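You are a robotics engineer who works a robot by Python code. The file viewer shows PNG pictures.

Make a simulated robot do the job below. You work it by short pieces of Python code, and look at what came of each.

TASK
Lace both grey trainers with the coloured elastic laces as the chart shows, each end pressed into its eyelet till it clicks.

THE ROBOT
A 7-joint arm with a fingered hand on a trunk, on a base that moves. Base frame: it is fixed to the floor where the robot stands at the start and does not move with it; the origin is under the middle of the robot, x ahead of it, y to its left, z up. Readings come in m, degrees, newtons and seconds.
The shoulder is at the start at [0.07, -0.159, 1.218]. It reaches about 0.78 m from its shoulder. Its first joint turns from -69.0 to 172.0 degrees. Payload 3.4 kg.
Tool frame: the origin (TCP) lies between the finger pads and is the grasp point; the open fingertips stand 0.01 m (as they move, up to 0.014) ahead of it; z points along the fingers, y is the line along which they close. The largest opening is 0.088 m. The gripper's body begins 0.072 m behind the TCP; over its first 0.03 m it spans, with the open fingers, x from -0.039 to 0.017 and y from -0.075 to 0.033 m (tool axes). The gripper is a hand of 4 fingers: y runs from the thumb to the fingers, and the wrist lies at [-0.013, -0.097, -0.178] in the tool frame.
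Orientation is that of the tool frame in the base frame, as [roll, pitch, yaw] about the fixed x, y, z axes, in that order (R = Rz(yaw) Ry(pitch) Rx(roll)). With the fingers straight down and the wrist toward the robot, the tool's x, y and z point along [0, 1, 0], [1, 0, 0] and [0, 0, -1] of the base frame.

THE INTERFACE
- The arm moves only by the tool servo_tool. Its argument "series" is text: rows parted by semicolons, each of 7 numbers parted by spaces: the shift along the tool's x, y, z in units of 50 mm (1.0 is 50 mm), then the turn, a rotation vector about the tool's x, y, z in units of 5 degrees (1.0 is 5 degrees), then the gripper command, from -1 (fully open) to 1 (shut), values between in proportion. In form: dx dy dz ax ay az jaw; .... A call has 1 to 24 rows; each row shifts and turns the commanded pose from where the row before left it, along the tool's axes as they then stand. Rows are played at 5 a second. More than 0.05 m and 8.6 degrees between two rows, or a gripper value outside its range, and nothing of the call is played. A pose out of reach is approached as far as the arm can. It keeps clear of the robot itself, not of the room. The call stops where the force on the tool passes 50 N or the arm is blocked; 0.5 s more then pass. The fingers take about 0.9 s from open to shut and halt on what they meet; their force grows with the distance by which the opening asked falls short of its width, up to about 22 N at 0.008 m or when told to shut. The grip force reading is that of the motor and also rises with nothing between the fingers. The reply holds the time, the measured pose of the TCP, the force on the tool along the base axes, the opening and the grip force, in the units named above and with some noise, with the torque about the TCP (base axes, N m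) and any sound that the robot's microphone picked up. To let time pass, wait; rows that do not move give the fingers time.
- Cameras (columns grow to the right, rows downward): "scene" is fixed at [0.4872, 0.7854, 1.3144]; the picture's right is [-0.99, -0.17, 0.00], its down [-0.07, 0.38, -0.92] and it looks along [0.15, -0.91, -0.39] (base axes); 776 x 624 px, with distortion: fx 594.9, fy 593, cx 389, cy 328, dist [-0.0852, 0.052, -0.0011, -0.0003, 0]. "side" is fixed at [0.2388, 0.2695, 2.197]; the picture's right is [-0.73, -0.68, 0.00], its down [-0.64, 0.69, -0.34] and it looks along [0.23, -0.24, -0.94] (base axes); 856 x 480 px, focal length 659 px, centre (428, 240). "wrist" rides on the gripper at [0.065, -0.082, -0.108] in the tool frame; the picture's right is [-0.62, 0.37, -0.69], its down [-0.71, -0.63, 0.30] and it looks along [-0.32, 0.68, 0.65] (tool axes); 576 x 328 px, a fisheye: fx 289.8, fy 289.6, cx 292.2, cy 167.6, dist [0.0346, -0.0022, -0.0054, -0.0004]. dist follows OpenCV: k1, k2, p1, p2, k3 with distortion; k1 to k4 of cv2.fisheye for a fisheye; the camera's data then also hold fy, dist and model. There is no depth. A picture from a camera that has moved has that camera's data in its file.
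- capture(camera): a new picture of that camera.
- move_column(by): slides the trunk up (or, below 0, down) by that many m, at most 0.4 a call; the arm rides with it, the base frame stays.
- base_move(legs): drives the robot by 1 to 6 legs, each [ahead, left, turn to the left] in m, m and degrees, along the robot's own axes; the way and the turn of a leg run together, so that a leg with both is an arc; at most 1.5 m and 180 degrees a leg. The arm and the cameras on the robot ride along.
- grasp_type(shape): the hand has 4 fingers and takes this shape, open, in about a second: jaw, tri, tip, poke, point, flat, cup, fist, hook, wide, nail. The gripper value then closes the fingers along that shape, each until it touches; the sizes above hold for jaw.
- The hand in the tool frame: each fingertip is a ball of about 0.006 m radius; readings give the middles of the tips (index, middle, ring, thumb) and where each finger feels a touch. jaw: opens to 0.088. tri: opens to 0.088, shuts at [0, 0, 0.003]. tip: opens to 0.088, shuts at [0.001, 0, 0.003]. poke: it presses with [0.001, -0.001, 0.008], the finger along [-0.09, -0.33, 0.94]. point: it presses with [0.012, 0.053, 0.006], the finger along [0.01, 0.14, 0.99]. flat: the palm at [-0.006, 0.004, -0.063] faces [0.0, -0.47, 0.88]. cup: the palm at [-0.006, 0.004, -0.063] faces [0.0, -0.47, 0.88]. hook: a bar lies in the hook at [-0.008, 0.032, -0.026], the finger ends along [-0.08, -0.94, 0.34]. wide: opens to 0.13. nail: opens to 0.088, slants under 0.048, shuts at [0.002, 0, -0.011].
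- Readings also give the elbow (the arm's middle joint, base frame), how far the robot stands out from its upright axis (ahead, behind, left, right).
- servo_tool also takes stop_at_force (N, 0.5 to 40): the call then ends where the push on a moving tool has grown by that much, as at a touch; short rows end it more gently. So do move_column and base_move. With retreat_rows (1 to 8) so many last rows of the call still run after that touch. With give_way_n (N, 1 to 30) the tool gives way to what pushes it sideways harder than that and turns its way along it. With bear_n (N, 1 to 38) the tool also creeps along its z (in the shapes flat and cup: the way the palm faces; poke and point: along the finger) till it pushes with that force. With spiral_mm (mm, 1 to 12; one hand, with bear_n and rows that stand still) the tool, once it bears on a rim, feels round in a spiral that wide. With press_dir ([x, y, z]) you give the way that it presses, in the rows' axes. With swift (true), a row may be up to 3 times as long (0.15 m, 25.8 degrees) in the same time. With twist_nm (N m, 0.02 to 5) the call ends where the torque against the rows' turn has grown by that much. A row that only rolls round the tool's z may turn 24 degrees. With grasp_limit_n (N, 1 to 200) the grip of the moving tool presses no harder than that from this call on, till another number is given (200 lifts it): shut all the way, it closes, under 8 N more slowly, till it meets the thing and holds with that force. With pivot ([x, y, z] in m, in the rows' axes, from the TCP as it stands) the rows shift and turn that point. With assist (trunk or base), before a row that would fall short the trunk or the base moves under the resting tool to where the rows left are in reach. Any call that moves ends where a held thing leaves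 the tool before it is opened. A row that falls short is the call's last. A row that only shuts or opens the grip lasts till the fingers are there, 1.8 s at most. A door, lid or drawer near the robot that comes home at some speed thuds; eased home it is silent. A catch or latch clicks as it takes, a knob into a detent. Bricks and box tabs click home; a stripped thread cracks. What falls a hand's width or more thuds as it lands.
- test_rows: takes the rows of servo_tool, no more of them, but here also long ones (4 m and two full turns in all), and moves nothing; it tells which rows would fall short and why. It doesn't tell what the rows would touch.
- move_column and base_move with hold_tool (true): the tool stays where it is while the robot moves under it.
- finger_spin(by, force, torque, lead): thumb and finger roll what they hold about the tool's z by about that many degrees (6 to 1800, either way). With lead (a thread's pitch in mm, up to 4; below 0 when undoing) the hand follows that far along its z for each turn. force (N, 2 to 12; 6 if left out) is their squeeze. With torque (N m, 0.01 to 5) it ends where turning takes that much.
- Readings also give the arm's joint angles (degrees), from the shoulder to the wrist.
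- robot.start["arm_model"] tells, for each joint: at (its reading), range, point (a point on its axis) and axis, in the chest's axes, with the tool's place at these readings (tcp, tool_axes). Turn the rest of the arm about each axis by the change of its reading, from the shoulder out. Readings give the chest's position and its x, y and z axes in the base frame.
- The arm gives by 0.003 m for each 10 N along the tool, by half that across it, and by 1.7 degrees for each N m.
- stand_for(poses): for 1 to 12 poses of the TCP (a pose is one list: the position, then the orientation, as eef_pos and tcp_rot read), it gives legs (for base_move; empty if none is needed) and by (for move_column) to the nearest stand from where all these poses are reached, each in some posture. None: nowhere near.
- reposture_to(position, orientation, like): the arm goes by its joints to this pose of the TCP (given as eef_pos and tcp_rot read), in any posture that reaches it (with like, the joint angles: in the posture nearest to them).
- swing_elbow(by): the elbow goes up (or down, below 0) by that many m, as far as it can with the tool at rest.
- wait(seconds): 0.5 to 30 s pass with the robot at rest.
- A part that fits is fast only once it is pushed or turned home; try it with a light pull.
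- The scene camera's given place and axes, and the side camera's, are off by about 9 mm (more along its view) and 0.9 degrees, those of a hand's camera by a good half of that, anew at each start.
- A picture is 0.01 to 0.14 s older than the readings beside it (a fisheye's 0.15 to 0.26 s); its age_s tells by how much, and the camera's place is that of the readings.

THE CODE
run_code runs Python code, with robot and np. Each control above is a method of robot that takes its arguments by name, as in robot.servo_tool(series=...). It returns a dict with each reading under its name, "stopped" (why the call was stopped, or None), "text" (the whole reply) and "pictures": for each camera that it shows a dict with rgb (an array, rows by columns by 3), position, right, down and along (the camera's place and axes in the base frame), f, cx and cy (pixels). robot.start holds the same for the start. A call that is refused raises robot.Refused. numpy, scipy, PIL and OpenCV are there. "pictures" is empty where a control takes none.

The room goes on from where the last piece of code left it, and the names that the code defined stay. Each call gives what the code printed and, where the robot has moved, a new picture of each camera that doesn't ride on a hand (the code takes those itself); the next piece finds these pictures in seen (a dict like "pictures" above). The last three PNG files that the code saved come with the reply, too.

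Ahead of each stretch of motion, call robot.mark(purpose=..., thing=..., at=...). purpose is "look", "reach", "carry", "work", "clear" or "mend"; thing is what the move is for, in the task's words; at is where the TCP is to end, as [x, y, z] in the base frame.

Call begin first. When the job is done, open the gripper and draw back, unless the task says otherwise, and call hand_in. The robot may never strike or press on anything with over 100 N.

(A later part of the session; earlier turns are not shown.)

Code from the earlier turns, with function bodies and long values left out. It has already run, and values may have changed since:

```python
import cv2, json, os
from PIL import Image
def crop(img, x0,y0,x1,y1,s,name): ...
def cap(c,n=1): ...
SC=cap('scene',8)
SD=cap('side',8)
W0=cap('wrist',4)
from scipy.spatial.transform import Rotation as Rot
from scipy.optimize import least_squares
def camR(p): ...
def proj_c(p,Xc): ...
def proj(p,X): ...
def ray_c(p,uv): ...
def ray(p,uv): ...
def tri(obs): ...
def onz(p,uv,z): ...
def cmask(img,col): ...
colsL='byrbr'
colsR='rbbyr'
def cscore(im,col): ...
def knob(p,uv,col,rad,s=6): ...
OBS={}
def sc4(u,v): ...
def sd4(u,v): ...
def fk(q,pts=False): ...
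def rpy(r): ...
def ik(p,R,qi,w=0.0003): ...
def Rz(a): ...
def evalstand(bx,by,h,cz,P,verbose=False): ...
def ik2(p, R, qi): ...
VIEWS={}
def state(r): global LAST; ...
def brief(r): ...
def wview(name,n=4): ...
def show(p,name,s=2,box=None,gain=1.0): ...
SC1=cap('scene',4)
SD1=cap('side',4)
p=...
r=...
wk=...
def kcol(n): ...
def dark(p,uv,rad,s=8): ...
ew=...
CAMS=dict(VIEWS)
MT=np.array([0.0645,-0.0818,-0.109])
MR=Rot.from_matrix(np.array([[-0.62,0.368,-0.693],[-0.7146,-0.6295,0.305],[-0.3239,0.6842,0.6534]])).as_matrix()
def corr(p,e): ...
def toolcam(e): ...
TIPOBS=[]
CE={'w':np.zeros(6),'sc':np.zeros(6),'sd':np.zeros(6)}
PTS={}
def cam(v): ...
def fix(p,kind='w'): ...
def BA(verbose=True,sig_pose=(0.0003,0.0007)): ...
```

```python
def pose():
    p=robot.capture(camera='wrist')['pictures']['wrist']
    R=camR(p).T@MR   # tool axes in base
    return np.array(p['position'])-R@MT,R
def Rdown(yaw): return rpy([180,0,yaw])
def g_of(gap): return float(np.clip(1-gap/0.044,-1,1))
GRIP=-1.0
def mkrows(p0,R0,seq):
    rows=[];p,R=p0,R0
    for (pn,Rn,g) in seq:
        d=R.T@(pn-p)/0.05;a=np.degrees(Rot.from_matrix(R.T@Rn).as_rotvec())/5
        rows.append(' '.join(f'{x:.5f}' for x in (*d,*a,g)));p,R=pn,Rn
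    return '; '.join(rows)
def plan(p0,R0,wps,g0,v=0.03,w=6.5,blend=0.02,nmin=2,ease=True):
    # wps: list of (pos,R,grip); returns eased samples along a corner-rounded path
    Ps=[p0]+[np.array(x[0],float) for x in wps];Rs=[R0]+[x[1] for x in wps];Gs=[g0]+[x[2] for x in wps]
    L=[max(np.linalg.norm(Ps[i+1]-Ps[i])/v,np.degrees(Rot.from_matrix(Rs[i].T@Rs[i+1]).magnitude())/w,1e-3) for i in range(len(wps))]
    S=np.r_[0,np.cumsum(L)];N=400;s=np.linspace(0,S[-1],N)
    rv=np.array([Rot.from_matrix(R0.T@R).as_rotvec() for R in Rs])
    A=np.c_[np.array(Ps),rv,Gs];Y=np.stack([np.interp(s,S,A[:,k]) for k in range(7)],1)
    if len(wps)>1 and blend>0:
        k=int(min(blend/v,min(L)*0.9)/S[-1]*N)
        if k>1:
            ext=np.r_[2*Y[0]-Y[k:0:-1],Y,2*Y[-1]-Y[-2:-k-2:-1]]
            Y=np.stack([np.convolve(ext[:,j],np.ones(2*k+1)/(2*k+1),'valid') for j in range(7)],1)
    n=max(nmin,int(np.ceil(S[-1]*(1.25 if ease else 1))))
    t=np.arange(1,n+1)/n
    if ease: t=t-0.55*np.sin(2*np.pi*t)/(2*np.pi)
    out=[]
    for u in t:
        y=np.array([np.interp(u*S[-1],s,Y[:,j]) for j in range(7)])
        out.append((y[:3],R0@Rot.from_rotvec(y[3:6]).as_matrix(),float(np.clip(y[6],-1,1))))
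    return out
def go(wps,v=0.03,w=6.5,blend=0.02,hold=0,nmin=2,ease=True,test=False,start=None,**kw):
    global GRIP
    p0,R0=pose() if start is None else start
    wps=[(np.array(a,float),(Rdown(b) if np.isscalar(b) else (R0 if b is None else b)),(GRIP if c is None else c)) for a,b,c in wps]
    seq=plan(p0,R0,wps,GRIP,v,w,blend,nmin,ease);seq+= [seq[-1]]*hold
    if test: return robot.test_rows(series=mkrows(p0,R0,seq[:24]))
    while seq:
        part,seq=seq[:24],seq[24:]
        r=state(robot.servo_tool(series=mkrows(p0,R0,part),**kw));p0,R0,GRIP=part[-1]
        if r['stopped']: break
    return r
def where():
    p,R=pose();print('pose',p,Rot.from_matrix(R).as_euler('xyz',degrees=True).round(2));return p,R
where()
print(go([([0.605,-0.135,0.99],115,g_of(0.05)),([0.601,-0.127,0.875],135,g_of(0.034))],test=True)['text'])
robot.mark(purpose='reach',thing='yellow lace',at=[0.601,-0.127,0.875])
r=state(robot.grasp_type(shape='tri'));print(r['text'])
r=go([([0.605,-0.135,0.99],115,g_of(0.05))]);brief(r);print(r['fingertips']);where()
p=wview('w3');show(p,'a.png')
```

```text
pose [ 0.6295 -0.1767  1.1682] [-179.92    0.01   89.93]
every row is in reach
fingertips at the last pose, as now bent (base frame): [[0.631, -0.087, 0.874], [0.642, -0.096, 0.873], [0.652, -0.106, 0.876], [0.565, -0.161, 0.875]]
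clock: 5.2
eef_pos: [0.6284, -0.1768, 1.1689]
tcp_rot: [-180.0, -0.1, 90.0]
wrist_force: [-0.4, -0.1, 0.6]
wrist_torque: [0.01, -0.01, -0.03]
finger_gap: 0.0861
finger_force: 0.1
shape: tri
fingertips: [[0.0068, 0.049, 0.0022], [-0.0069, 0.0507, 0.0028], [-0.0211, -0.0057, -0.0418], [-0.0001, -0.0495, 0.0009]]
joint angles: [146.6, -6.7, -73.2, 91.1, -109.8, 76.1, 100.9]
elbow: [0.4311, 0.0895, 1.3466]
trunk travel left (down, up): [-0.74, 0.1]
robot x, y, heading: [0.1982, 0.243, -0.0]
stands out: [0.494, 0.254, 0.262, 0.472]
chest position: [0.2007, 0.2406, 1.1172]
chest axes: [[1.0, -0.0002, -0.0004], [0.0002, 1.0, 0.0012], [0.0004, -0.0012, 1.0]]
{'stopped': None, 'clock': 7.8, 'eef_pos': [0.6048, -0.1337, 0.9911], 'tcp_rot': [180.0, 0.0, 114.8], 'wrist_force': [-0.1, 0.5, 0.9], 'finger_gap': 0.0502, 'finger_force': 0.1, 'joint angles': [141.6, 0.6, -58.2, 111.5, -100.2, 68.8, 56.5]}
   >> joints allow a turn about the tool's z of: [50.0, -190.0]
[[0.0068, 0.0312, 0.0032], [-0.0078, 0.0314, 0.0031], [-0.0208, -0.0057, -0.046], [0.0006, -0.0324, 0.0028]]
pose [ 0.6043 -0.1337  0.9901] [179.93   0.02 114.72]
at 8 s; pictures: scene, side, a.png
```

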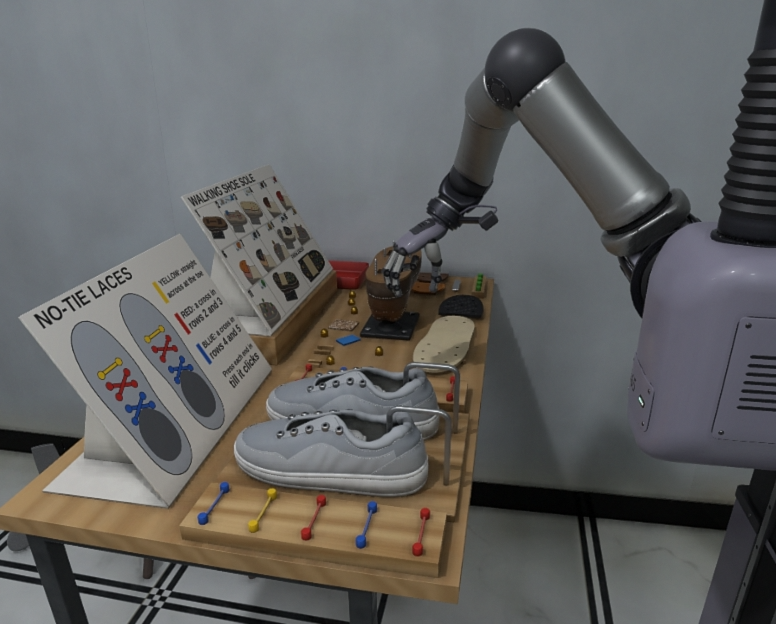

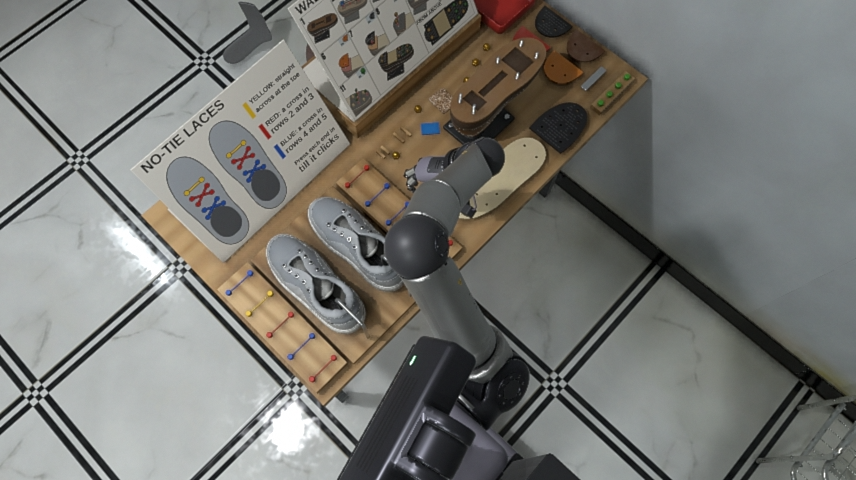

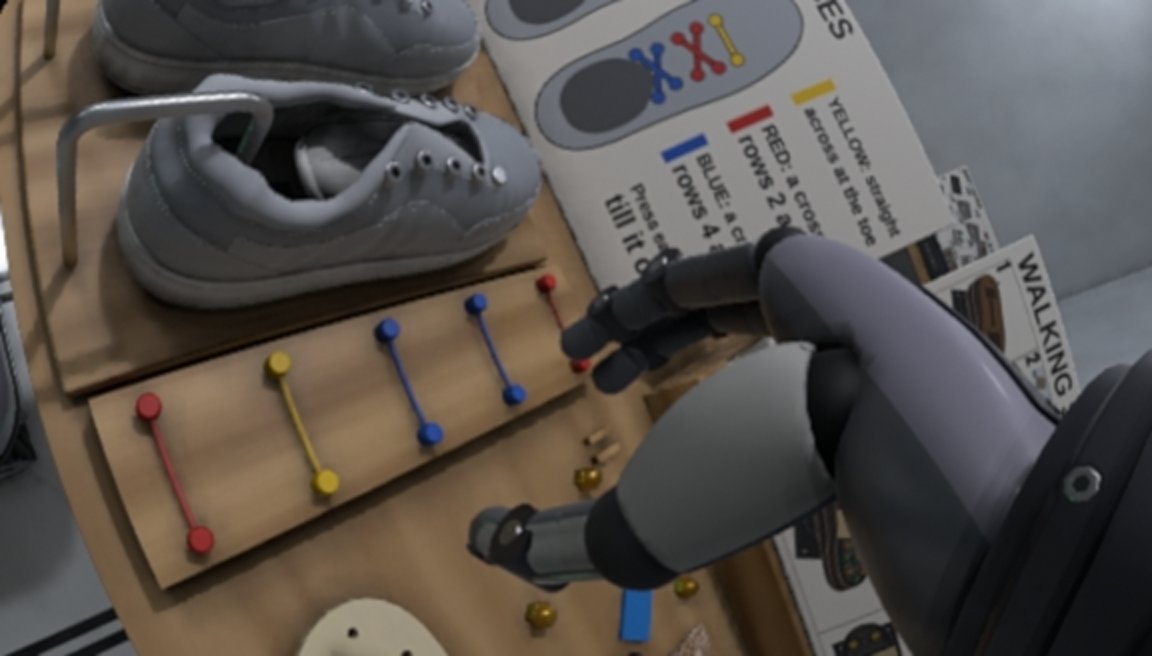

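```python
def addobs(v,names,draw=None):
    p=cam(v);im=cv2.resize(np.clip(p['avg']*1.3,0,255).astype(np.uint8),None,fx=2.5,fy=2.5,interpolation=cv2.INTER_CUBIC)
    for n in names:
        X=PTS[n];uv=proj(p,X)[0];d=np.linalg.norm(X-p['position'])
        if not(6<uv[0]<p['rgb'].shape[1]-6 and 6<uv[1]<p['rgb'].shape[0]-6): continue
        if n[0] in 'LR':
            k=knob(p,uv,kcol(n),0.0062*p['f']/d)
            if k is None: continue
            o=k[0]
        else: o=dark(p,uv,max(1.4,0.0022*p['f']/d))
        OBS[n][v]=o;print(n,(o-uv).round(1),end='; ')
        cv2.circle(im,tuple(np.round((o+.5)*2.5-.5).astype(int).tolist()),2,(0,255,0),-1)
    print()
    if draw: Image.fromarray(im).save(draw)
addobs('w3',['R00','R10','R11','R20','R21','R30','R31','R40','R41','B2r','B3r','B4r','B5r'],'a.png')
_=BA();print(PTS['R31'],PTS['R30'])
r=go([(PTS['R31']+[0,0,0.045],135,g_of(0.032))]);brief(r);print(r['fingertips']);where()
p=wview('w4');show(p,'b.png')
```

```text
R00 [-0.5  0. ]; R10 [-0.7  0. ]; R11 [-0.5  0.2]; R20 [-0.8 -0.1]; R21 [-0.8  0.4]; R30 [-1.  -0.2]; R31 [-0.9  0.3]; R40 [-1.3 -0.3]; R41 [-1.1  0.7]; B2r [ 0.1 -0.7]; B3r [ 0.1 -0.8]; B4r [ 0.6 -1.1]; B5r [-0.7 -0.2]; 
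{'sc': 0.13, 'sd': 0.23, 'w0': 0.1, 'w1': 0.17, 'w2': 0.13, 'w3': 0.08}
{'w': array([ 0.0006,  0.0018, -0.    ,  0.0091,  0.0069,  0.0039]), 'sc': array([ 0.0007, -0.0007, -0.0086,  0.0077,  0.0051, -0.0052]), 'sd': array([ 0.0003, -0.0014,  0.0055, -0.0051, -0.0049, -0.0079])}
sd w [0.0021 0.0019 0.0022 0.0023 0.0023 0.0019] pt [0.0018 0.002  0.0031]
[ 0.5995 -0.1282  0.8254] [ 0.601  -0.0679  0.8254]
{'stopped': None, 'clock': 9.3, 'eef_pos': [0.6004, -0.1272, 0.8715], 'tcp_rot': [-179.9, -0.1, 135.3], 'wrist_force': [0.0, -0.1, 0.1], 'finger_gap': 0.0318, 'finger_force': 0.1, 'joint angles': [127.7, 14.4, -46.9, 103.5, -100.7, 67.4, 33.2]}
   >> joints allow a turn about the tool's z of: [290.0, -200.0]
[[0.0081, 0.0222, 0.0043], [-0.0079, 0.0212, 0.0035], [-0.0214, -0.0058, -0.0473], [0.0, -0.0226, 0.0019]]
pose [ 0.6006 -0.1279  0.8694] [-179.93   -0.13  135.29]
at 9 s; pictures: scene, side, a.png, b.png
```

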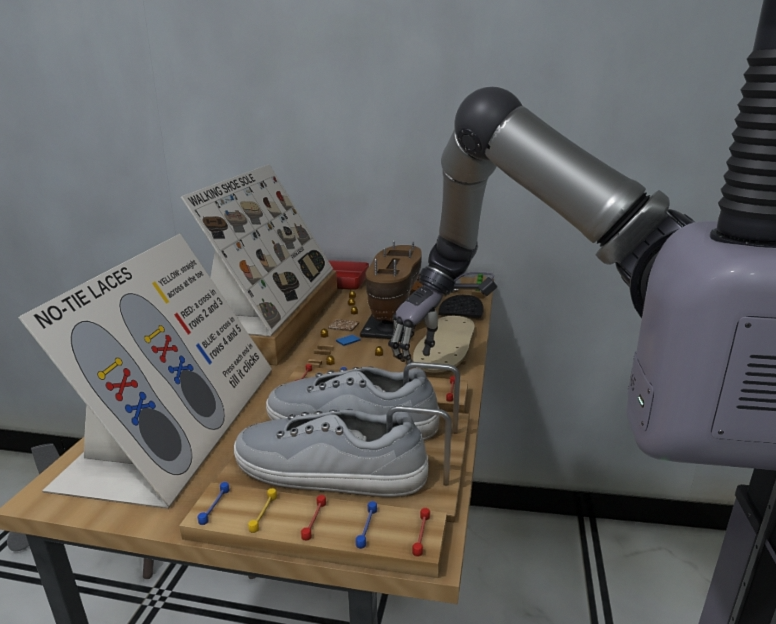

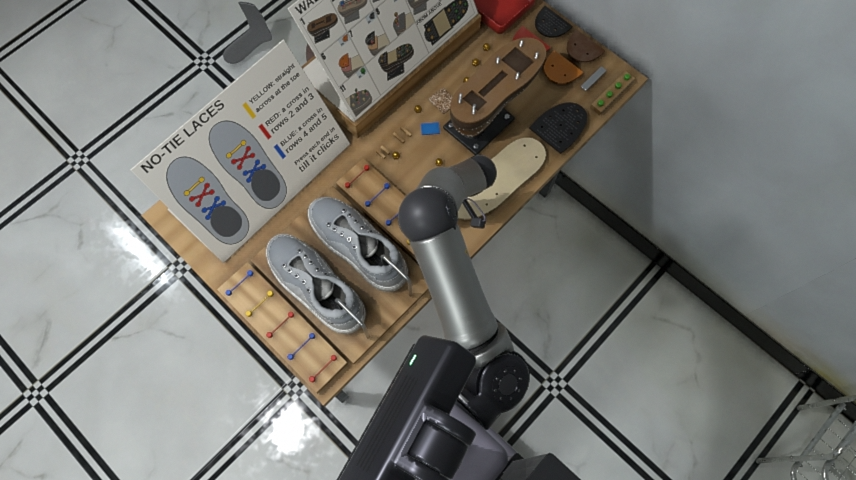

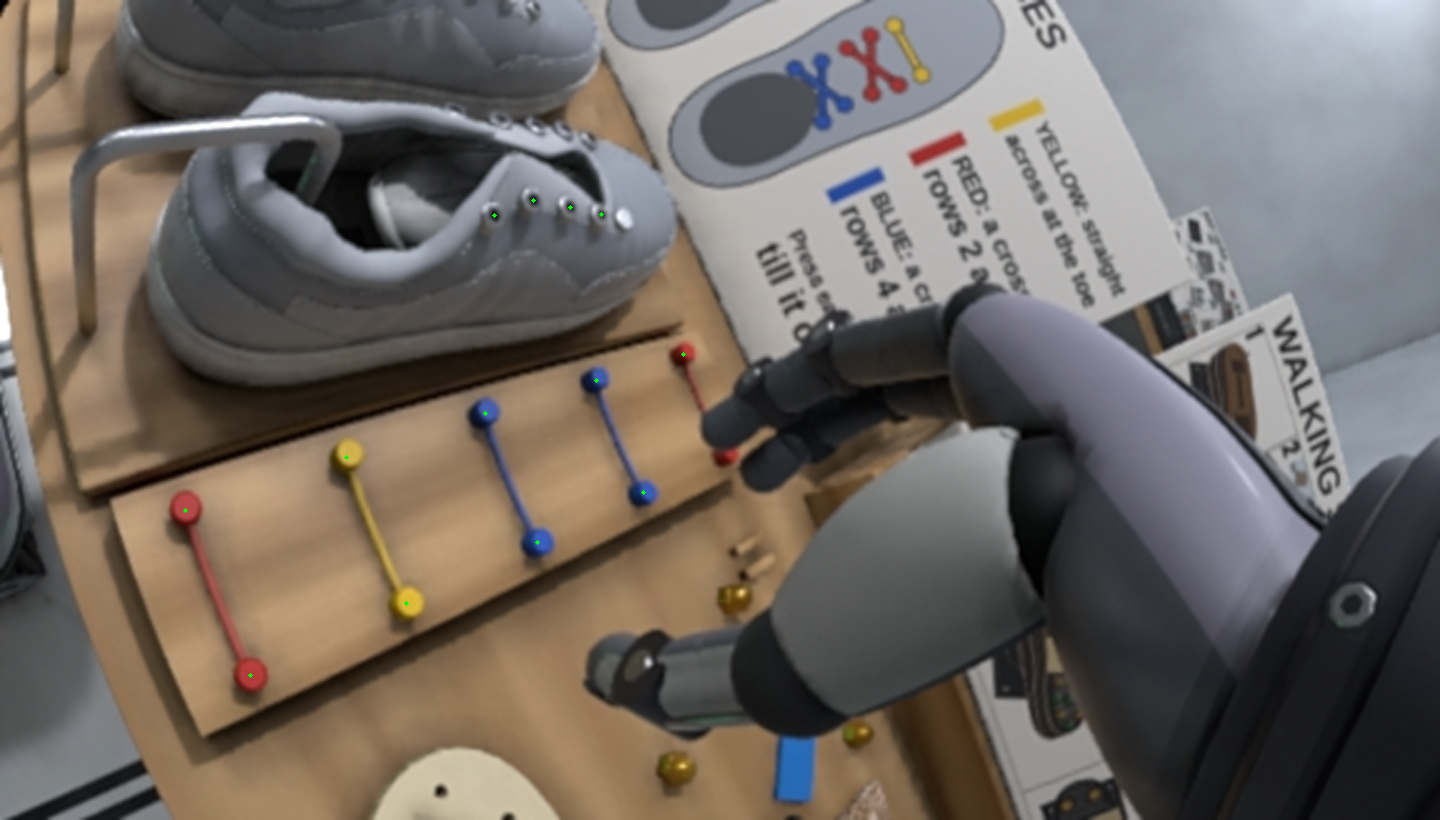

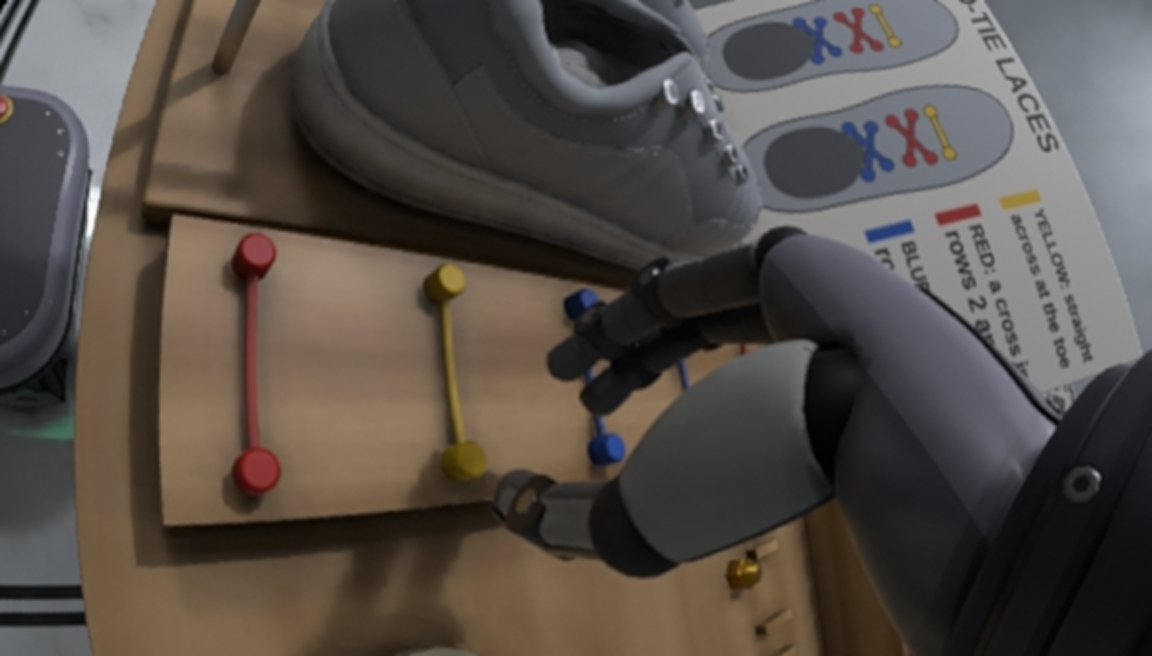

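```python
addobs('w4',['R21','R30','R31','R40','R41'])
_=BA();print(PTS['R31'],PTS['R30'])
def circ(c,ax,r,n=40):
    ax=np.array(ax,float)/np.linalg.norm(ax);u=np.cross(ax,[1,0.1,0]);u/=np.linalg.norm(u);v=np.cross(ax,u);t=np.linspace(0,2*np.pi,n)
    return np.array(c)+r*(np.outer(np.cos(t),u)+np.outer(np.sin(t),v))
def overlay(p,name,box,s,curves=(),pts=(),gain=1.5):
    box=[max(0,int(b)) for b in box]
    im=np.clip(p['avg'][box[1]:box[3],box[0]:box[2]]*gain,0,255).astype(np.uint8)
    im=np.ascontiguousarray(cv2.resize(im,None,fx=s,fy=s,interpolation=cv2.INTER_CUBIC))
    T=lambda X:((proj(p,X)-box[:2]+.5)*s-.5)
    for c in curves: cv2.polylines(im,[np.round(T(c)*16).astype(np.int32)],False,(0,255,0),1,cv2.LINE_AA,4)
    for X in pts:
        u=T(X)[0];cv2.drawMarker(im,(int(round(u[0])),int(round(u[1]))),(255,0,255),cv2.MARKER_CROSS,9,1)
    if name: Image.fromarray(im).save(name)
    return im
def tipcurves(p,r):
    t,R=pose();cs=[]
    for a in np.array(r['fingertips'])[[0,1,3]]:
        X=t+R@a;cs.append(circ(X,X-p['position'],0.006))
    return cs
p=cam('w4');cs=tipcurves(p,LAST)
for n in ['R21','R31','R30','R41']:
    cs+= [circ(PTS[n]+[0,0,0.005],[0,0,1],0.006),circ(PTS[n]-[0,0,0.005],[0,0,1],0.006)]
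overlay(p,'a.png',(200,120,340,290),7,cs)
overlay(p,'b.png',(200,120,340,290),7)
# board top height from its corners
print(tri([(cam('w4'),(165/2,525/2)),(cam('w3'),(163/2,588/2))]),tri([(cam('w4'),(173/2,215/2)),(cam('w3'),(88/2,401/2))]))
```

```text
R21 [-3.4  0.9]; R30 [-4.1  3. ]; R31 [-3.4  2.1]; R40 [-2.8  4.9]; R41 [-1.1  3.2]; 
{'sc': 0.13, 'sd': 0.25, 'w0': 0.14, 'w1': 0.17, 'w2': 0.15, 'w3': 0.25, 'w4': 0.39}
{'w': array([0.0012, 0.0015, 0.0007, 0.0113, 0.0066, 0.0044]), 'sc': array([-0.0006,  0.0012, -0.0129,  0.0083,  0.0054, -0.0054]), 'sd': array([ 0.0005, -0.0014,  0.0002, -0.0051, -0.0044, -0.0082])}
sd w [0.002  0.0017 0.0021 0.0023 0.0023 0.0018] pt [0.0015 0.0017 0.0031]
[ 0.6008 -0.129   0.8217] [ 0.6022 -0.0683  0.8214]
(array([ 0.5101, -0.1406,  0.811 ]), [array([-0.3, -0.1]), array([ 0.2, -0. ])]) (array([ 0.5115, -0.0523,  0.8111]), [array([-0.1, -0. ]), array([ 0.1, -0. ])])
at 9 s; pictures: a.png, b.png
```

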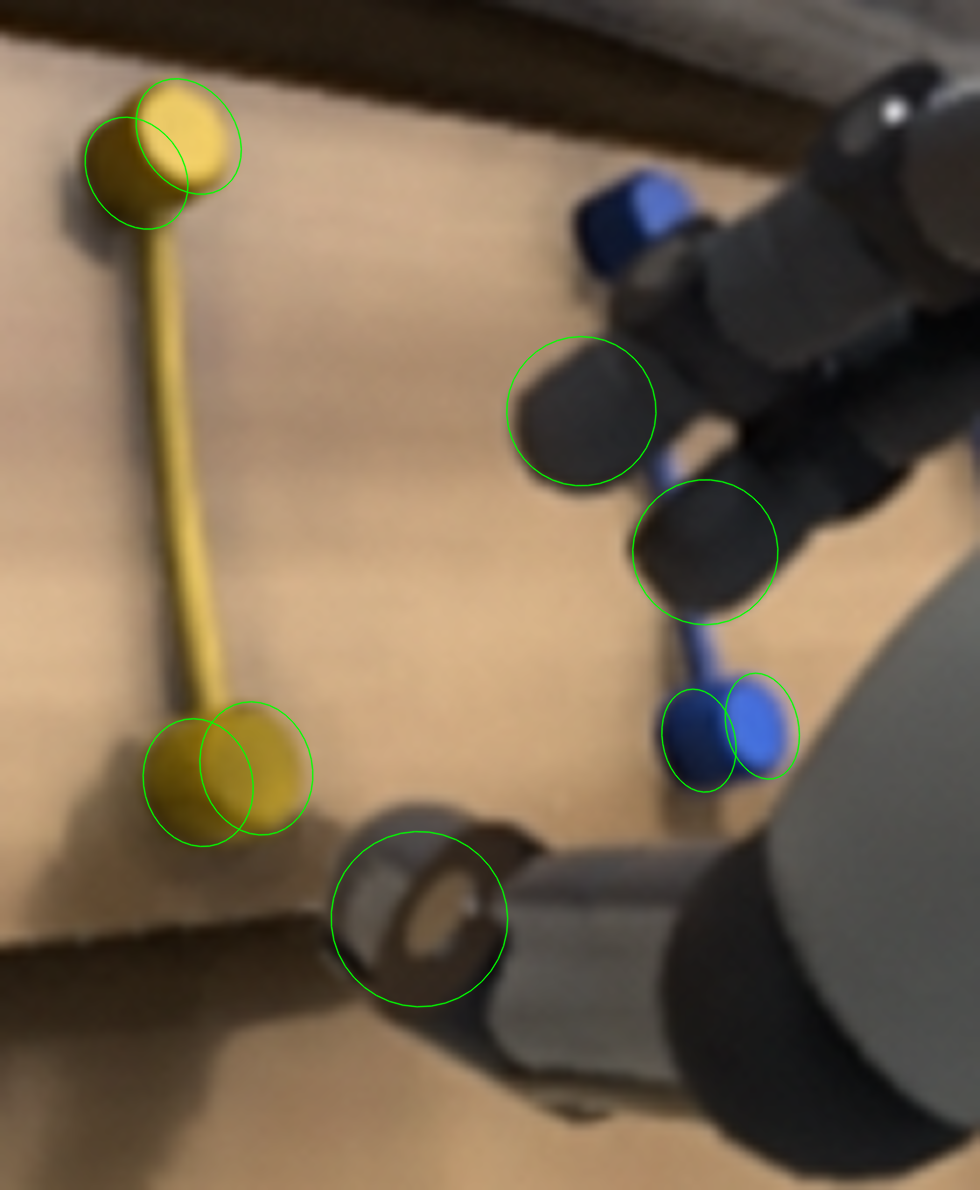

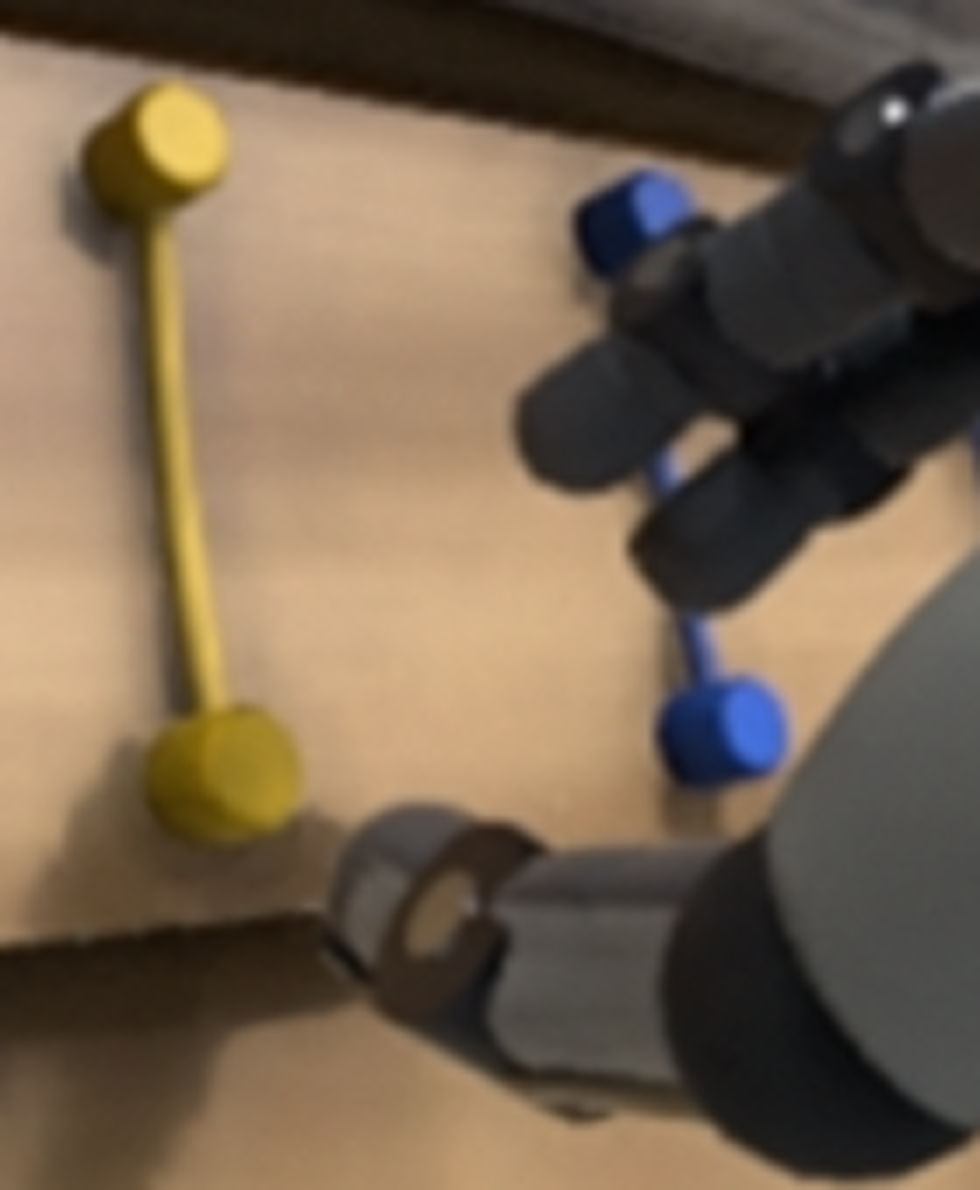

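```python
p=wview('w4b',6)
print(p['position']-VIEWS['w4']['position'],p['along']-VIEWS['w4']['along'],p['age_s'])
for n in ['R21','R30','R31','R40','R41']:
    d=np.linalg.norm(PTS[n]-p['position']);print(n,knob(p,OBS[n]['w4'],kcol(n),0.0062*290/d),OBS[n]['w4'])
D,idx,names=BA(sig_pose=(0.002,0.004))
for v in ['w3','w4']:
    print(v,[(names[i],D[v][k].round(1).tolist()) for k,i in enumerate(idx[v])])
print(PTS['R31'])
for n,p in VIEWS.items():
    Rt=rpy(p['rot']);print(n,Rt.T@(p['position']-p['tcp']),np.degrees(Rot.from_matrix((camR(p)@Rt)@MR.T).as_rotvec()))
```

```text
[0. 0. 0.] [0. 0. 0.] 0.196
R21 (array([303.034, 223.896]), np.float64(8.21)) [303.0288 223.8942]
R30 (array([221.4002, 142.0898]), np.float64(9.24)) [221.3832 142.0748]
R31 (array([231.1305, 230.4143]), np.float64(10.45)) [231.1494 230.4491]
R40 (array([126.4124, 128.2212]), np.float64(11.01)) [126.4006 128.2397]
R41 (array([127.7632, 235.0635]), np.float64(11.97)) [127.7411 235.0811]
{'sc': 0.13, 'sd': 0.22, 'w0': 0.09, 'w1': 0.14, 'w2': 0.11, 'w3': 0.09, 'w4': 0.13}
{'w': array([0.0009, 0.0013, 0.0013, 0.0053, 0.0057, 0.0025]), 'sc': array([ 0.0003, -0.0007, -0.0138,  0.01  ,  0.0073, -0.0047]), 'sd': array([ 0.001 , -0.0019,  0.0007, -0.0047, -0.0028, -0.0059])}
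sd w [0.0024 0.0024 0.0026 0.0038 0.0036 0.0035] pt [0.0028 0.003  0.0037]
w3 [('R00', [0.0, 0.0]), ('R10', [0.1, -0.0]), ('R11', [0.0, -0.0]), ('R20', [0.1, 0.1]), ('R21', [0.1, -0.2]), ('R30', [-0.1, 0.0]), ('R31', [-0.1, 0.0]), ('R40', [-0.0, 0.2]), ('R41', [0.1, -0.2]), ('B2r', [-0.0, 0.1]), ('B3r', [-0.0, 0.1]), ('B4r', [-0.1, -0.0]), ('B5r', [-0.0, -0.0])]
w4 [('R21', [-0.1, 0.2]), ('R30', [0.2, 0.1]), ('R31', [0.1, -0.1]), ('R40', [0.1, -0.1]), ('R41', [-0.2, -0.1])]
[ 0.6019 -0.1272  0.8232]
w0 [ 0.065  -0.0824 -0.1106] [ 0.032   0.0948 -0.0699]
w1 [ 0.0642 -0.0811 -0.1091] [-0.1033  0.0216  0.0422]
w2 [ 0.0639 -0.0817 -0.109 ] [ 0.0716 -0.1019  0.0225]
w3 [ 0.0649 -0.0823 -0.1079] [ 0.0181 -0.0872 -0.0626]
w4 [ 0.0638 -0.0822 -0.1068] [-0.0265 -0.0064 -0.042 ]
w4b [ 0.0638 -0.0822 -0.1068] [-0.0265 -0.0064 -0.042 ]
at 9 s; pictures: none, as the robot has not moved
```

```python
def pnp(p,obs,sig=(0.004,0.004),pts=None):
    # obs: {name:uv}; p already mount-corrected. returns corrected camera, residuals
    pts=PTS if pts is None else pts
    b={k:x for k,x in p.items() if k not in('rgb','avg')}
    X=np.array([pts[n] for n in obs]);U=np.array([obs[n] for n in obs])
    f=lambda e:np.r_[((proj(corr(b,e),X)-U)/0.3).ravel(),e[:3]/sig[0],e[3:]/sig[1]]
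    s=least_squares(f,np.zeros(6),x_scale=0.001,loss='soft_l1',f_scale=2)
    q=corr(p,s.x);return q,proj(q,X)-U
for v in ['w0','w1','w2','w3','w4']:
    p=cam(v);q,res=pnp(p,{n:OBS[n][v] for n in OBS if v in OBS[n]})
    print(v,'dpos mm',(q['position']-p['position'])*1000,'drot deg',np.degrees(Rot.from_matrix(camR(q).T@camR(p)).as_rotvec()).round(2),'rms',np.sqrt((res**2).mean()).round(2))
# arm model vs readings
def model_tcp(r):
    a,b=fk(np.array(r['joint angles']));C=np.array(r['chest axes']).T
    return np.array(r['chest position'])+C@a,C@b
a,b=model_tcp(LAST);print(a,Rot.from_matrix(b).as_euler('xyz',degrees=True),LAST['eef_pos'],LAST['tcp_rot'],LAST['chest position'],LAST['trunk travel left (down, up)']);where()
SC4=cap('scene',6);t,R=pose();p=fix(SC4,'sc')
overlay(p,'a.png',(370,270,470,380),9,tipcurves(p,LAST))
```

```text
w0 dpos mm [-0.2434 -0.4047 -0.8285] drot deg [-0.04  0.07  0.06] rms 0.09
w1 dpos mm [-1.4035 -1.2563  0.1308] drot deg [ 0.03  0.1  -0.03] rms 0.14
w2 dpos mm [ 0.8877  0.5322 -0.5331] drot deg [0.12 0.12 0.14] rms 0.11
w3 dpos mm [-0.0454  0.004  -1.9009] drot deg [-0.09 -0.09  0.12] rms 0.08
w4 dpos mm [0.9466 0.5717 2.5046] drot deg [ 0.09  0.02 -0.32] rms 0.11
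[ 0.6003 -0.1246  0.8731] [-179.9602   -0.0679  135.3388] [0.6004, -0.1272, 0.8715] [-179.9, -0.1, 135.3] [0.201, 0.2402, 1.1174] [-0.74, 0.1]
pose [ 0.6006 -0.1279  0.8694] [-179.93   -0.13  135.29]
at 9 s; pictures: a.png
```

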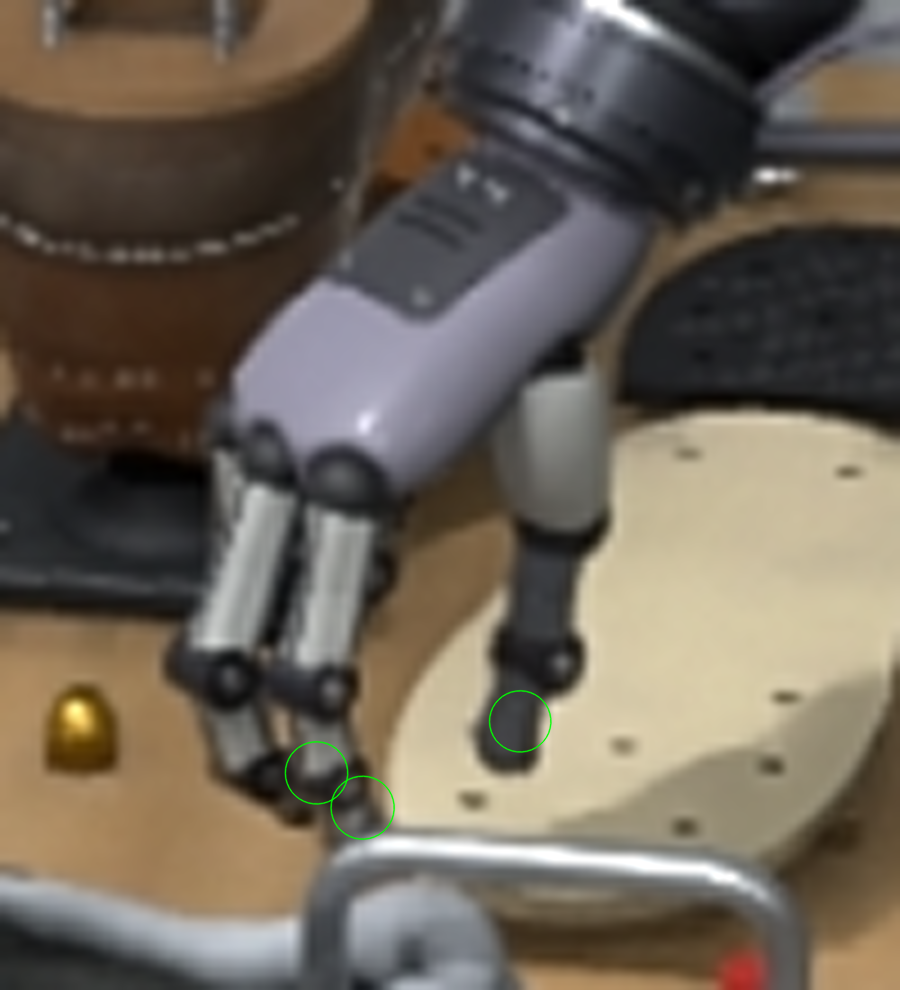

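```python
tips0=np.array(robot.start['fingertips'])
def tc2(p,t,R,tips): return [circ(t+R@a,t+R@a-p['position'],0.006) for a in tips]
ims=[]
for P_,v,tips in [(SC,'w0',tips0),(SC1,'w1',tips0),(SC4,'w4',np.array(LAST['fingertips']))]:
    p=fix(P_,'sc');t=VIEWS[v]['tcp'];R=rpy(VIEWS[v]['rot']);u=proj(p,t)[0]
    ims.append(overlay(p,None,(int(u[0])-45,int(u[1])-30,int(u[0])+45,int(u[1])+15),11,tc2(p,t,R,tips)))
Image.fromarray(np.vstack(ims)).save('a.png')
ims=[]
for P_,v,tips in [(SD,'w0',tips0),(SD1,'w1',tips0)]:
    p=fix(P_,'sd');t=VIEWS[v]['tcp'];R=rpy(VIEWS[v]['rot']);u=proj(p,t)[0]
    ims.append(overlay(p,None,(int(u[0])-45,int(u[1])-35,int(u[0])+45,int(u[1])+35),9,tc2(p,t,R,tips),gain=1.2))
Image.fromarray(np.vstack(ims)).save('b.png')
p=fix(SC,'sc');cs=[]
for n in ['L20','L30','L21','L31']: cs+= [circ(PTS[n]+[0,0,0.005],[0,0,1],0.006),circ(PTS[n]-[0,0,0.005],[0,0,1],0.006)]
Image.fromarray(np.vstack([overlay(p,None,(290,488,390,555),10),overlay(p,None,(290,488,390,555),10,cs)])).save('c.png')
```

```text
at 9 s; pictures: a.png, b.png, c.png
```

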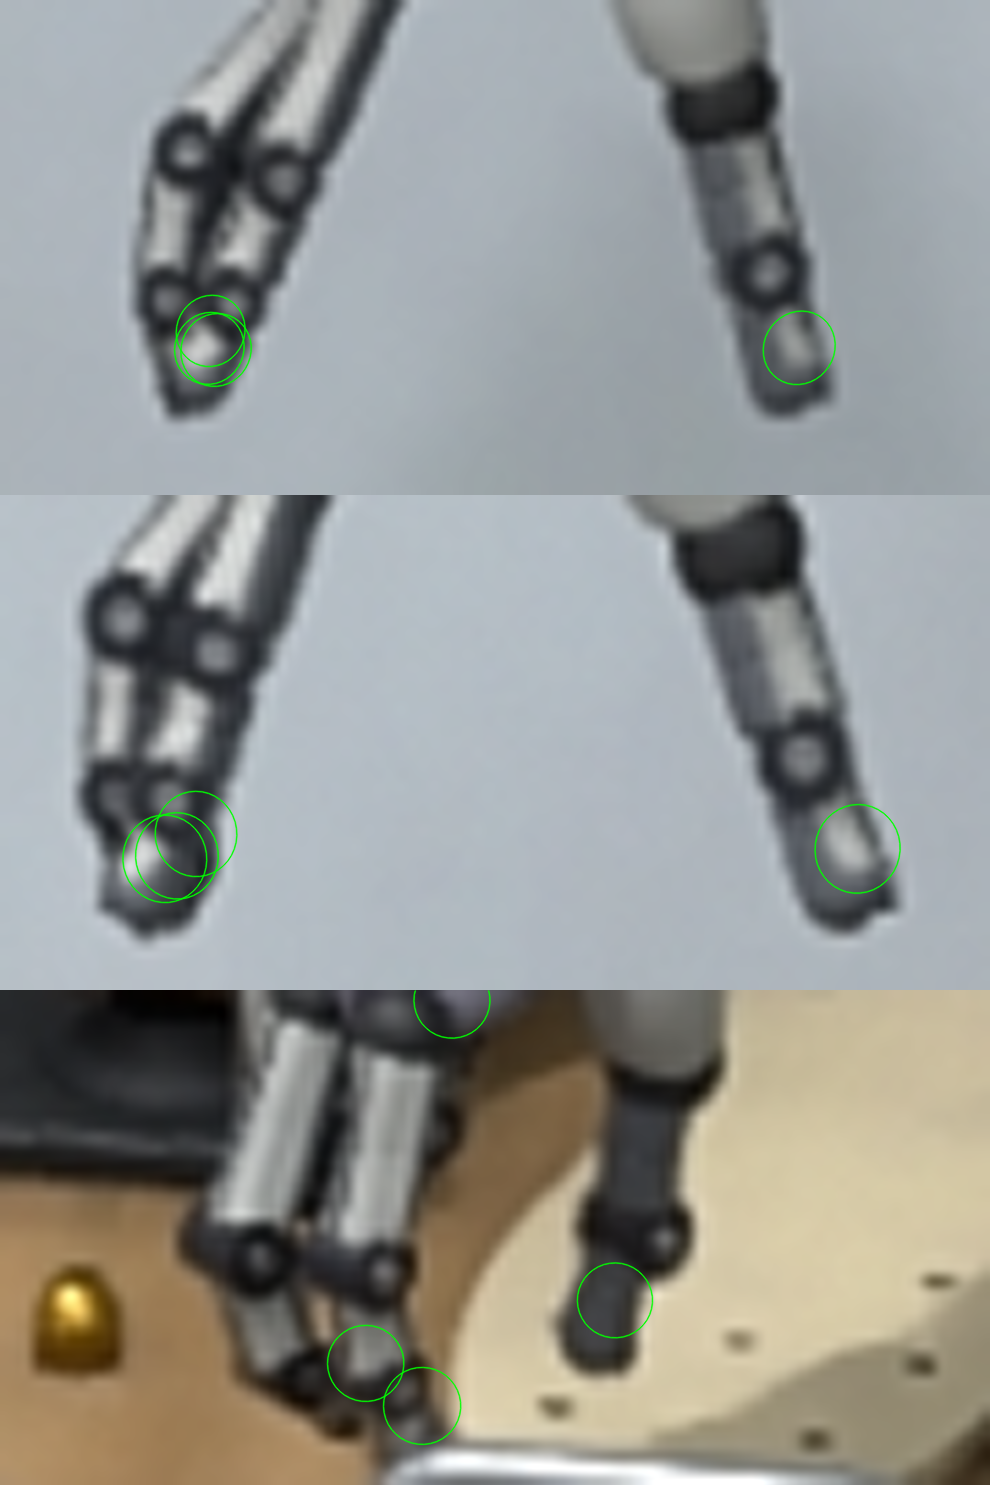

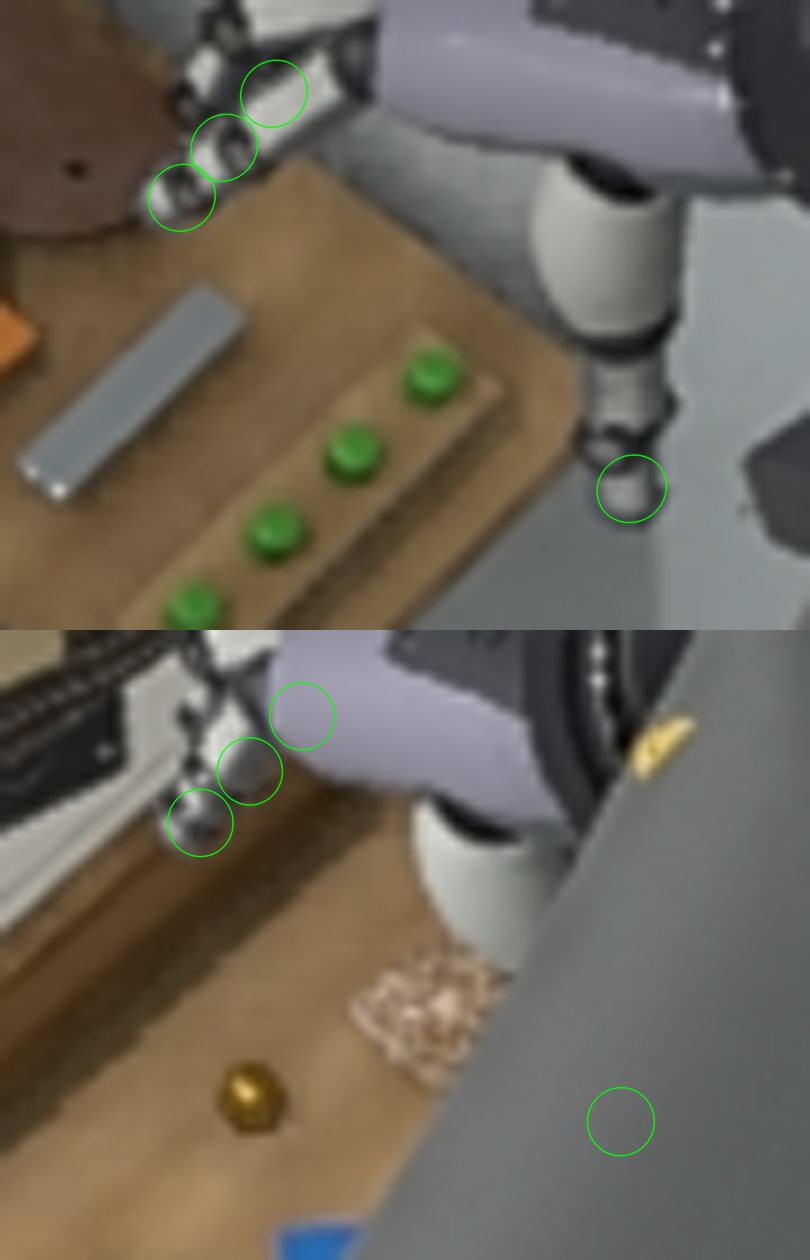

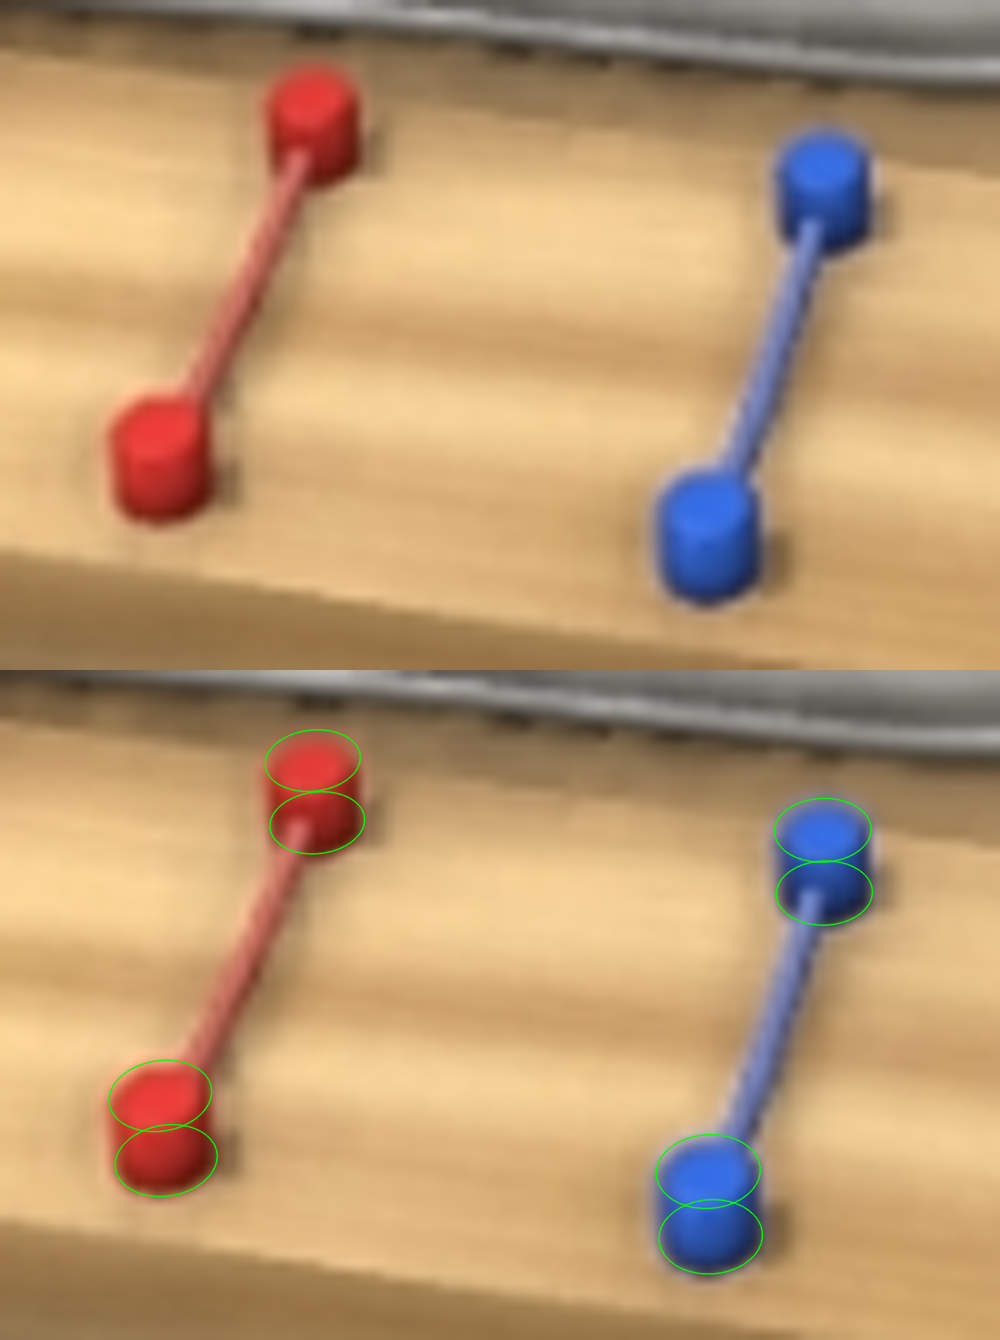

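```python
tips4=np.array(LAST['fingertips'])
HOBS=[] # (fixed cam, view, tool xyz, uv)
for v,tp,off in [('w0',tips0[3],(-0.8,3.0)),('w0',tips0[0],(-1.4,2.8)),('w1',tips0[3],(-0.8,3.8)),('w4',tips4[3],(-1.4,3.1))]:
    X=VIEWS[v]['tcp']+rpy(VIEWS[v]['rot'])@tp;HOBS.append(('sc',v,tp,proj(fix(SC,'sc'),X)[0]+off))
for v,tp,off in [('w0',tips0[3],(-0.6,0.3)),('w0',tips0[0],(-1.0,0.2)),('w1',tips0[0],(-0.8,-0.2))]:
    X=VIEWS[v]['tcp']+rpy(VIEWS[v]['rot'])@tp;HOBS.append(('sd',v,tp,proj(fix(SD,'sd'),X)[0]+off))
TIPOBS=[(tips4[0],np.array([200+582/7-.43,120+425/7-.43]),1.2),(tips4[1],np.array([200+700/7-.43,120+545/7-.43]),1.2),
        (tips0[0],np.array([303,153.7]),1.5),(tips0[1],np.array([316.6,170]),1.5),(tips0[2],np.array([333.2,183]),1.5)]
VE={};KOBS=[]
def strip(p): return {k:x for k,x in p.items() if k not in('rgb','avg')}
def toolpose_of(p):
    R=camR(p).T@MR;return np.array(p['position'])-R@MT,R
def BA(verbose=True,sig_pose=(0.0012,0.0025)):
    names=[n for n in OBS if len(OBS[n])>=2]
    vs=sorted({v for n in names for v in OBS[n]})
    wv=[v for v in vs if v not in('sc','sd')]
    X0=[PTS[n] if n in PTS else tri([(cam(v),uv) for v,uv in OBS[n].items()])[0] for n in names]
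    x0=np.r_[CE['w'],CE['sc'],CE['sd'],np.ravel([VE.get(v,np.zeros(6)) for v in wv]),np.ravel(X0),0.001]
    idx={v:[i for i,n in enumerate(names) if v in OBS[n]] for v in vs}
    uvs={v:np.array([OBS[names[i]][v] for i in idx[v]]) for v in vs}
    sg={v:np.array([0.6 if (v=='sd' and names[i][0] in 'AB') else 0.3 for i in idx[v]])[:,None] for v in vs}
    base={v:strip(VIEWS[v] if v in VIEWS else CAMS[v]) for v in vs}
    Li=[i for i,n in enumerate(names) if n[0] in 'LR' and len(n)==3]
    o=18+6*len(wv)
    def f(x,det=False):
        X=x[o:-1].reshape(-1,3);res=[];D={};ext=np.array([0,0,x[-1]]);TP={}
        cs={'sc':corr(base['sc'],x[6:12]),'sd':corr(base['sd'],x[12:18])}
        for j,v in enumerate(wv):
            b=corr(base[v],x[18+6*j:24+6*j]);cs[v]=corr(b,x[:6]);TP[v]=toolpose_of(b)
            res.append((TP[v][0]-base[v]['tcp'])/(sig_pose[0]*1.3))
        for v in vs:
            d=proj(cs[v],X[idx[v]])-uvs[v];D[v]=d;res.append((d/sg[v]).ravel())
        D['hand']=np.array([proj(cs[c],TP[v][0]+TP[v][1]@(tp+ext))[0]-uv for c,v,tp,uv in HOBS]);res.append(D['hand'].ravel()/0.6)
        tc=toolcam(x[:6])
        D['tip']=np.array([proj(tc,a+ext)[0]-uv for a,uv,s in TIPOBS]);res.append((D['tip']/np.array([s for _,_,s in TIPOBS])[:,None]).ravel())
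        if KOBS:
            D['knobxy_mm']=np.array([(TP[v][1].T@(X[names.index(n)]-TP[v][0]))[:2]-xy for v,n,xy in KOBS])*1000;res.append(D['knobxy_mm'].ravel()/0.6)
        if det: return D
        res.append(x[:6]/np.r_[0.003,0.003,0.006,[0.007]*3]);res.append(x[6:12]/np.r_[0.006,0.006,0.012,[0.01]*3]);res.append(x[12:18]/np.r_[0.006,0.006,0.012,[0.01]*3])
        res.append((x[18:o].reshape(-1,6)/np.r_[[sig_pose[0]*1.3]*3,[sig_pose[1]]*3]).ravel())
        res.append((X[Li,2]-X[Li,2].mean())/0.0003);res.append([(x[-1]-0.001)/0.001])
        return np.concatenate(res)
    s=least_squares(f,x0,loss='soft_l1',f_scale=2,x_scale=0.001,max_nfev=40)
    x=s.x;CE['w'],CE['sc'],CE['sd']=x[:6].copy(),x[6:12].copy(),x[12:18].copy()
    for j,v in enumerate(wv): VE[v]=x[18+6*j:24+6*j].copy()
    for i,n in enumerate(names): PTS[n]=x[o+3*i:o+3*i+3].copy()
    D=f(x,True)
    if verbose:
        print({v:round(float(np.sqrt((D[v]**2).mean())),2) for v in D});print(CE,'ext',x[-1])
        C=np.linalg.pinv(s.jac.T@s.jac);print('sd w',np.sqrt(np.diag(C))[:6])
        for v in wv[-8:]:
            t,R=toolpose_of(corr(base[v],VE[v]));print(v,'true-cam',((t-toolpose_of(base[v])[0])*1000).round(1),'true-eef',((t-base[v]['tcp'])*1000).round(1),np.degrees(VE[v][3:]).round(2))
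    return D,idx,names
def cam(v):
    if v in('sc','sd'): return corr(CAMS[v],CE[v])
    return corr(corr(VIEWS[v],VE.get(v,np.zeros(6))),CE['w'])
def truepose(v): return toolpose_of(corr(strip(VIEWS[v]),VE.get(v,np.zeros(6))))
D,idx,names=BA();print(D['hand'],D['tip']);print(PTS['R31'],PTS['R30'],PTS['B1r'],truepose('w4')[0])
```

```text
{'sc': 0.14, 'sd': 0.22, 'w0': 0.09, 'w1': 0.14, 'w2': 0.12, 'w3': 0.1, 'w4': 0.14, 'hand': 0.3, 'tip': 0.99}
{'w': array([ 0.0013,  0.0018, -0.0007,  0.0068,  0.007 ,  0.0033]), 'sc': array([ 0.0007, -0.0001, -0.0138,  0.0057,  0.005 , -0.0026]), 'sd': array([ 0.004 , -0.0029,  0.0023, -0.0039, -0.0021, -0.0057])} ext 0.0010986909455419252
sd w [0.0008 0.0007 0.0013 0.0027 0.0024 0.0026]
w0 true-cam [ 0.2 -0.3 -0.5] true-eef [-0.5  0.3  0.9] [-0.01  0.01  0.07]
w1 true-cam [-1.2 -1.2 -0.3] true-eef [-0.3 -1.3 -0.2] [0.07 0.02 0.01]
w2 true-cam [ 0.7  0.8 -0.6] true-eef [ 0.8 -0.1 -0.4] [-0.08  0.1   0.04]
w3 true-cam [ 0.1  0.3 -0.9] true-eef [-0.4  0.4 -1.9] [-0.06 -0.01  0.1 ]
w4 true-cam [0.4 1.  3. ] true-eef [0.6 0.4 0.8] [ 0.09 -0.12 -0.28]
[[-0.3084  0.0138]
 [ 0.3961  0.158 ]
 [-0.1277 -0.4979]
 [-0.531  -0.6121]
 [-0.1781 -0.0847]
 [ 0.1261 -0.0031]
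 [ 0.1433  0.1377]] [[-1.4013 -0.8888]
 [-0.727   1.8458]
 [ 0.8797  0.0473]
 [ 0.8016 -0.9516]
 [-0.8492  0.2031]]
[ 0.5998 -0.1277  0.8255] [ 0.601  -0.0673  0.8254] [ 0.742  -0.0103  0.8789] [ 0.601  -0.1268  0.8723]
at 9 s; pictures: none, as the robot has not moved
```

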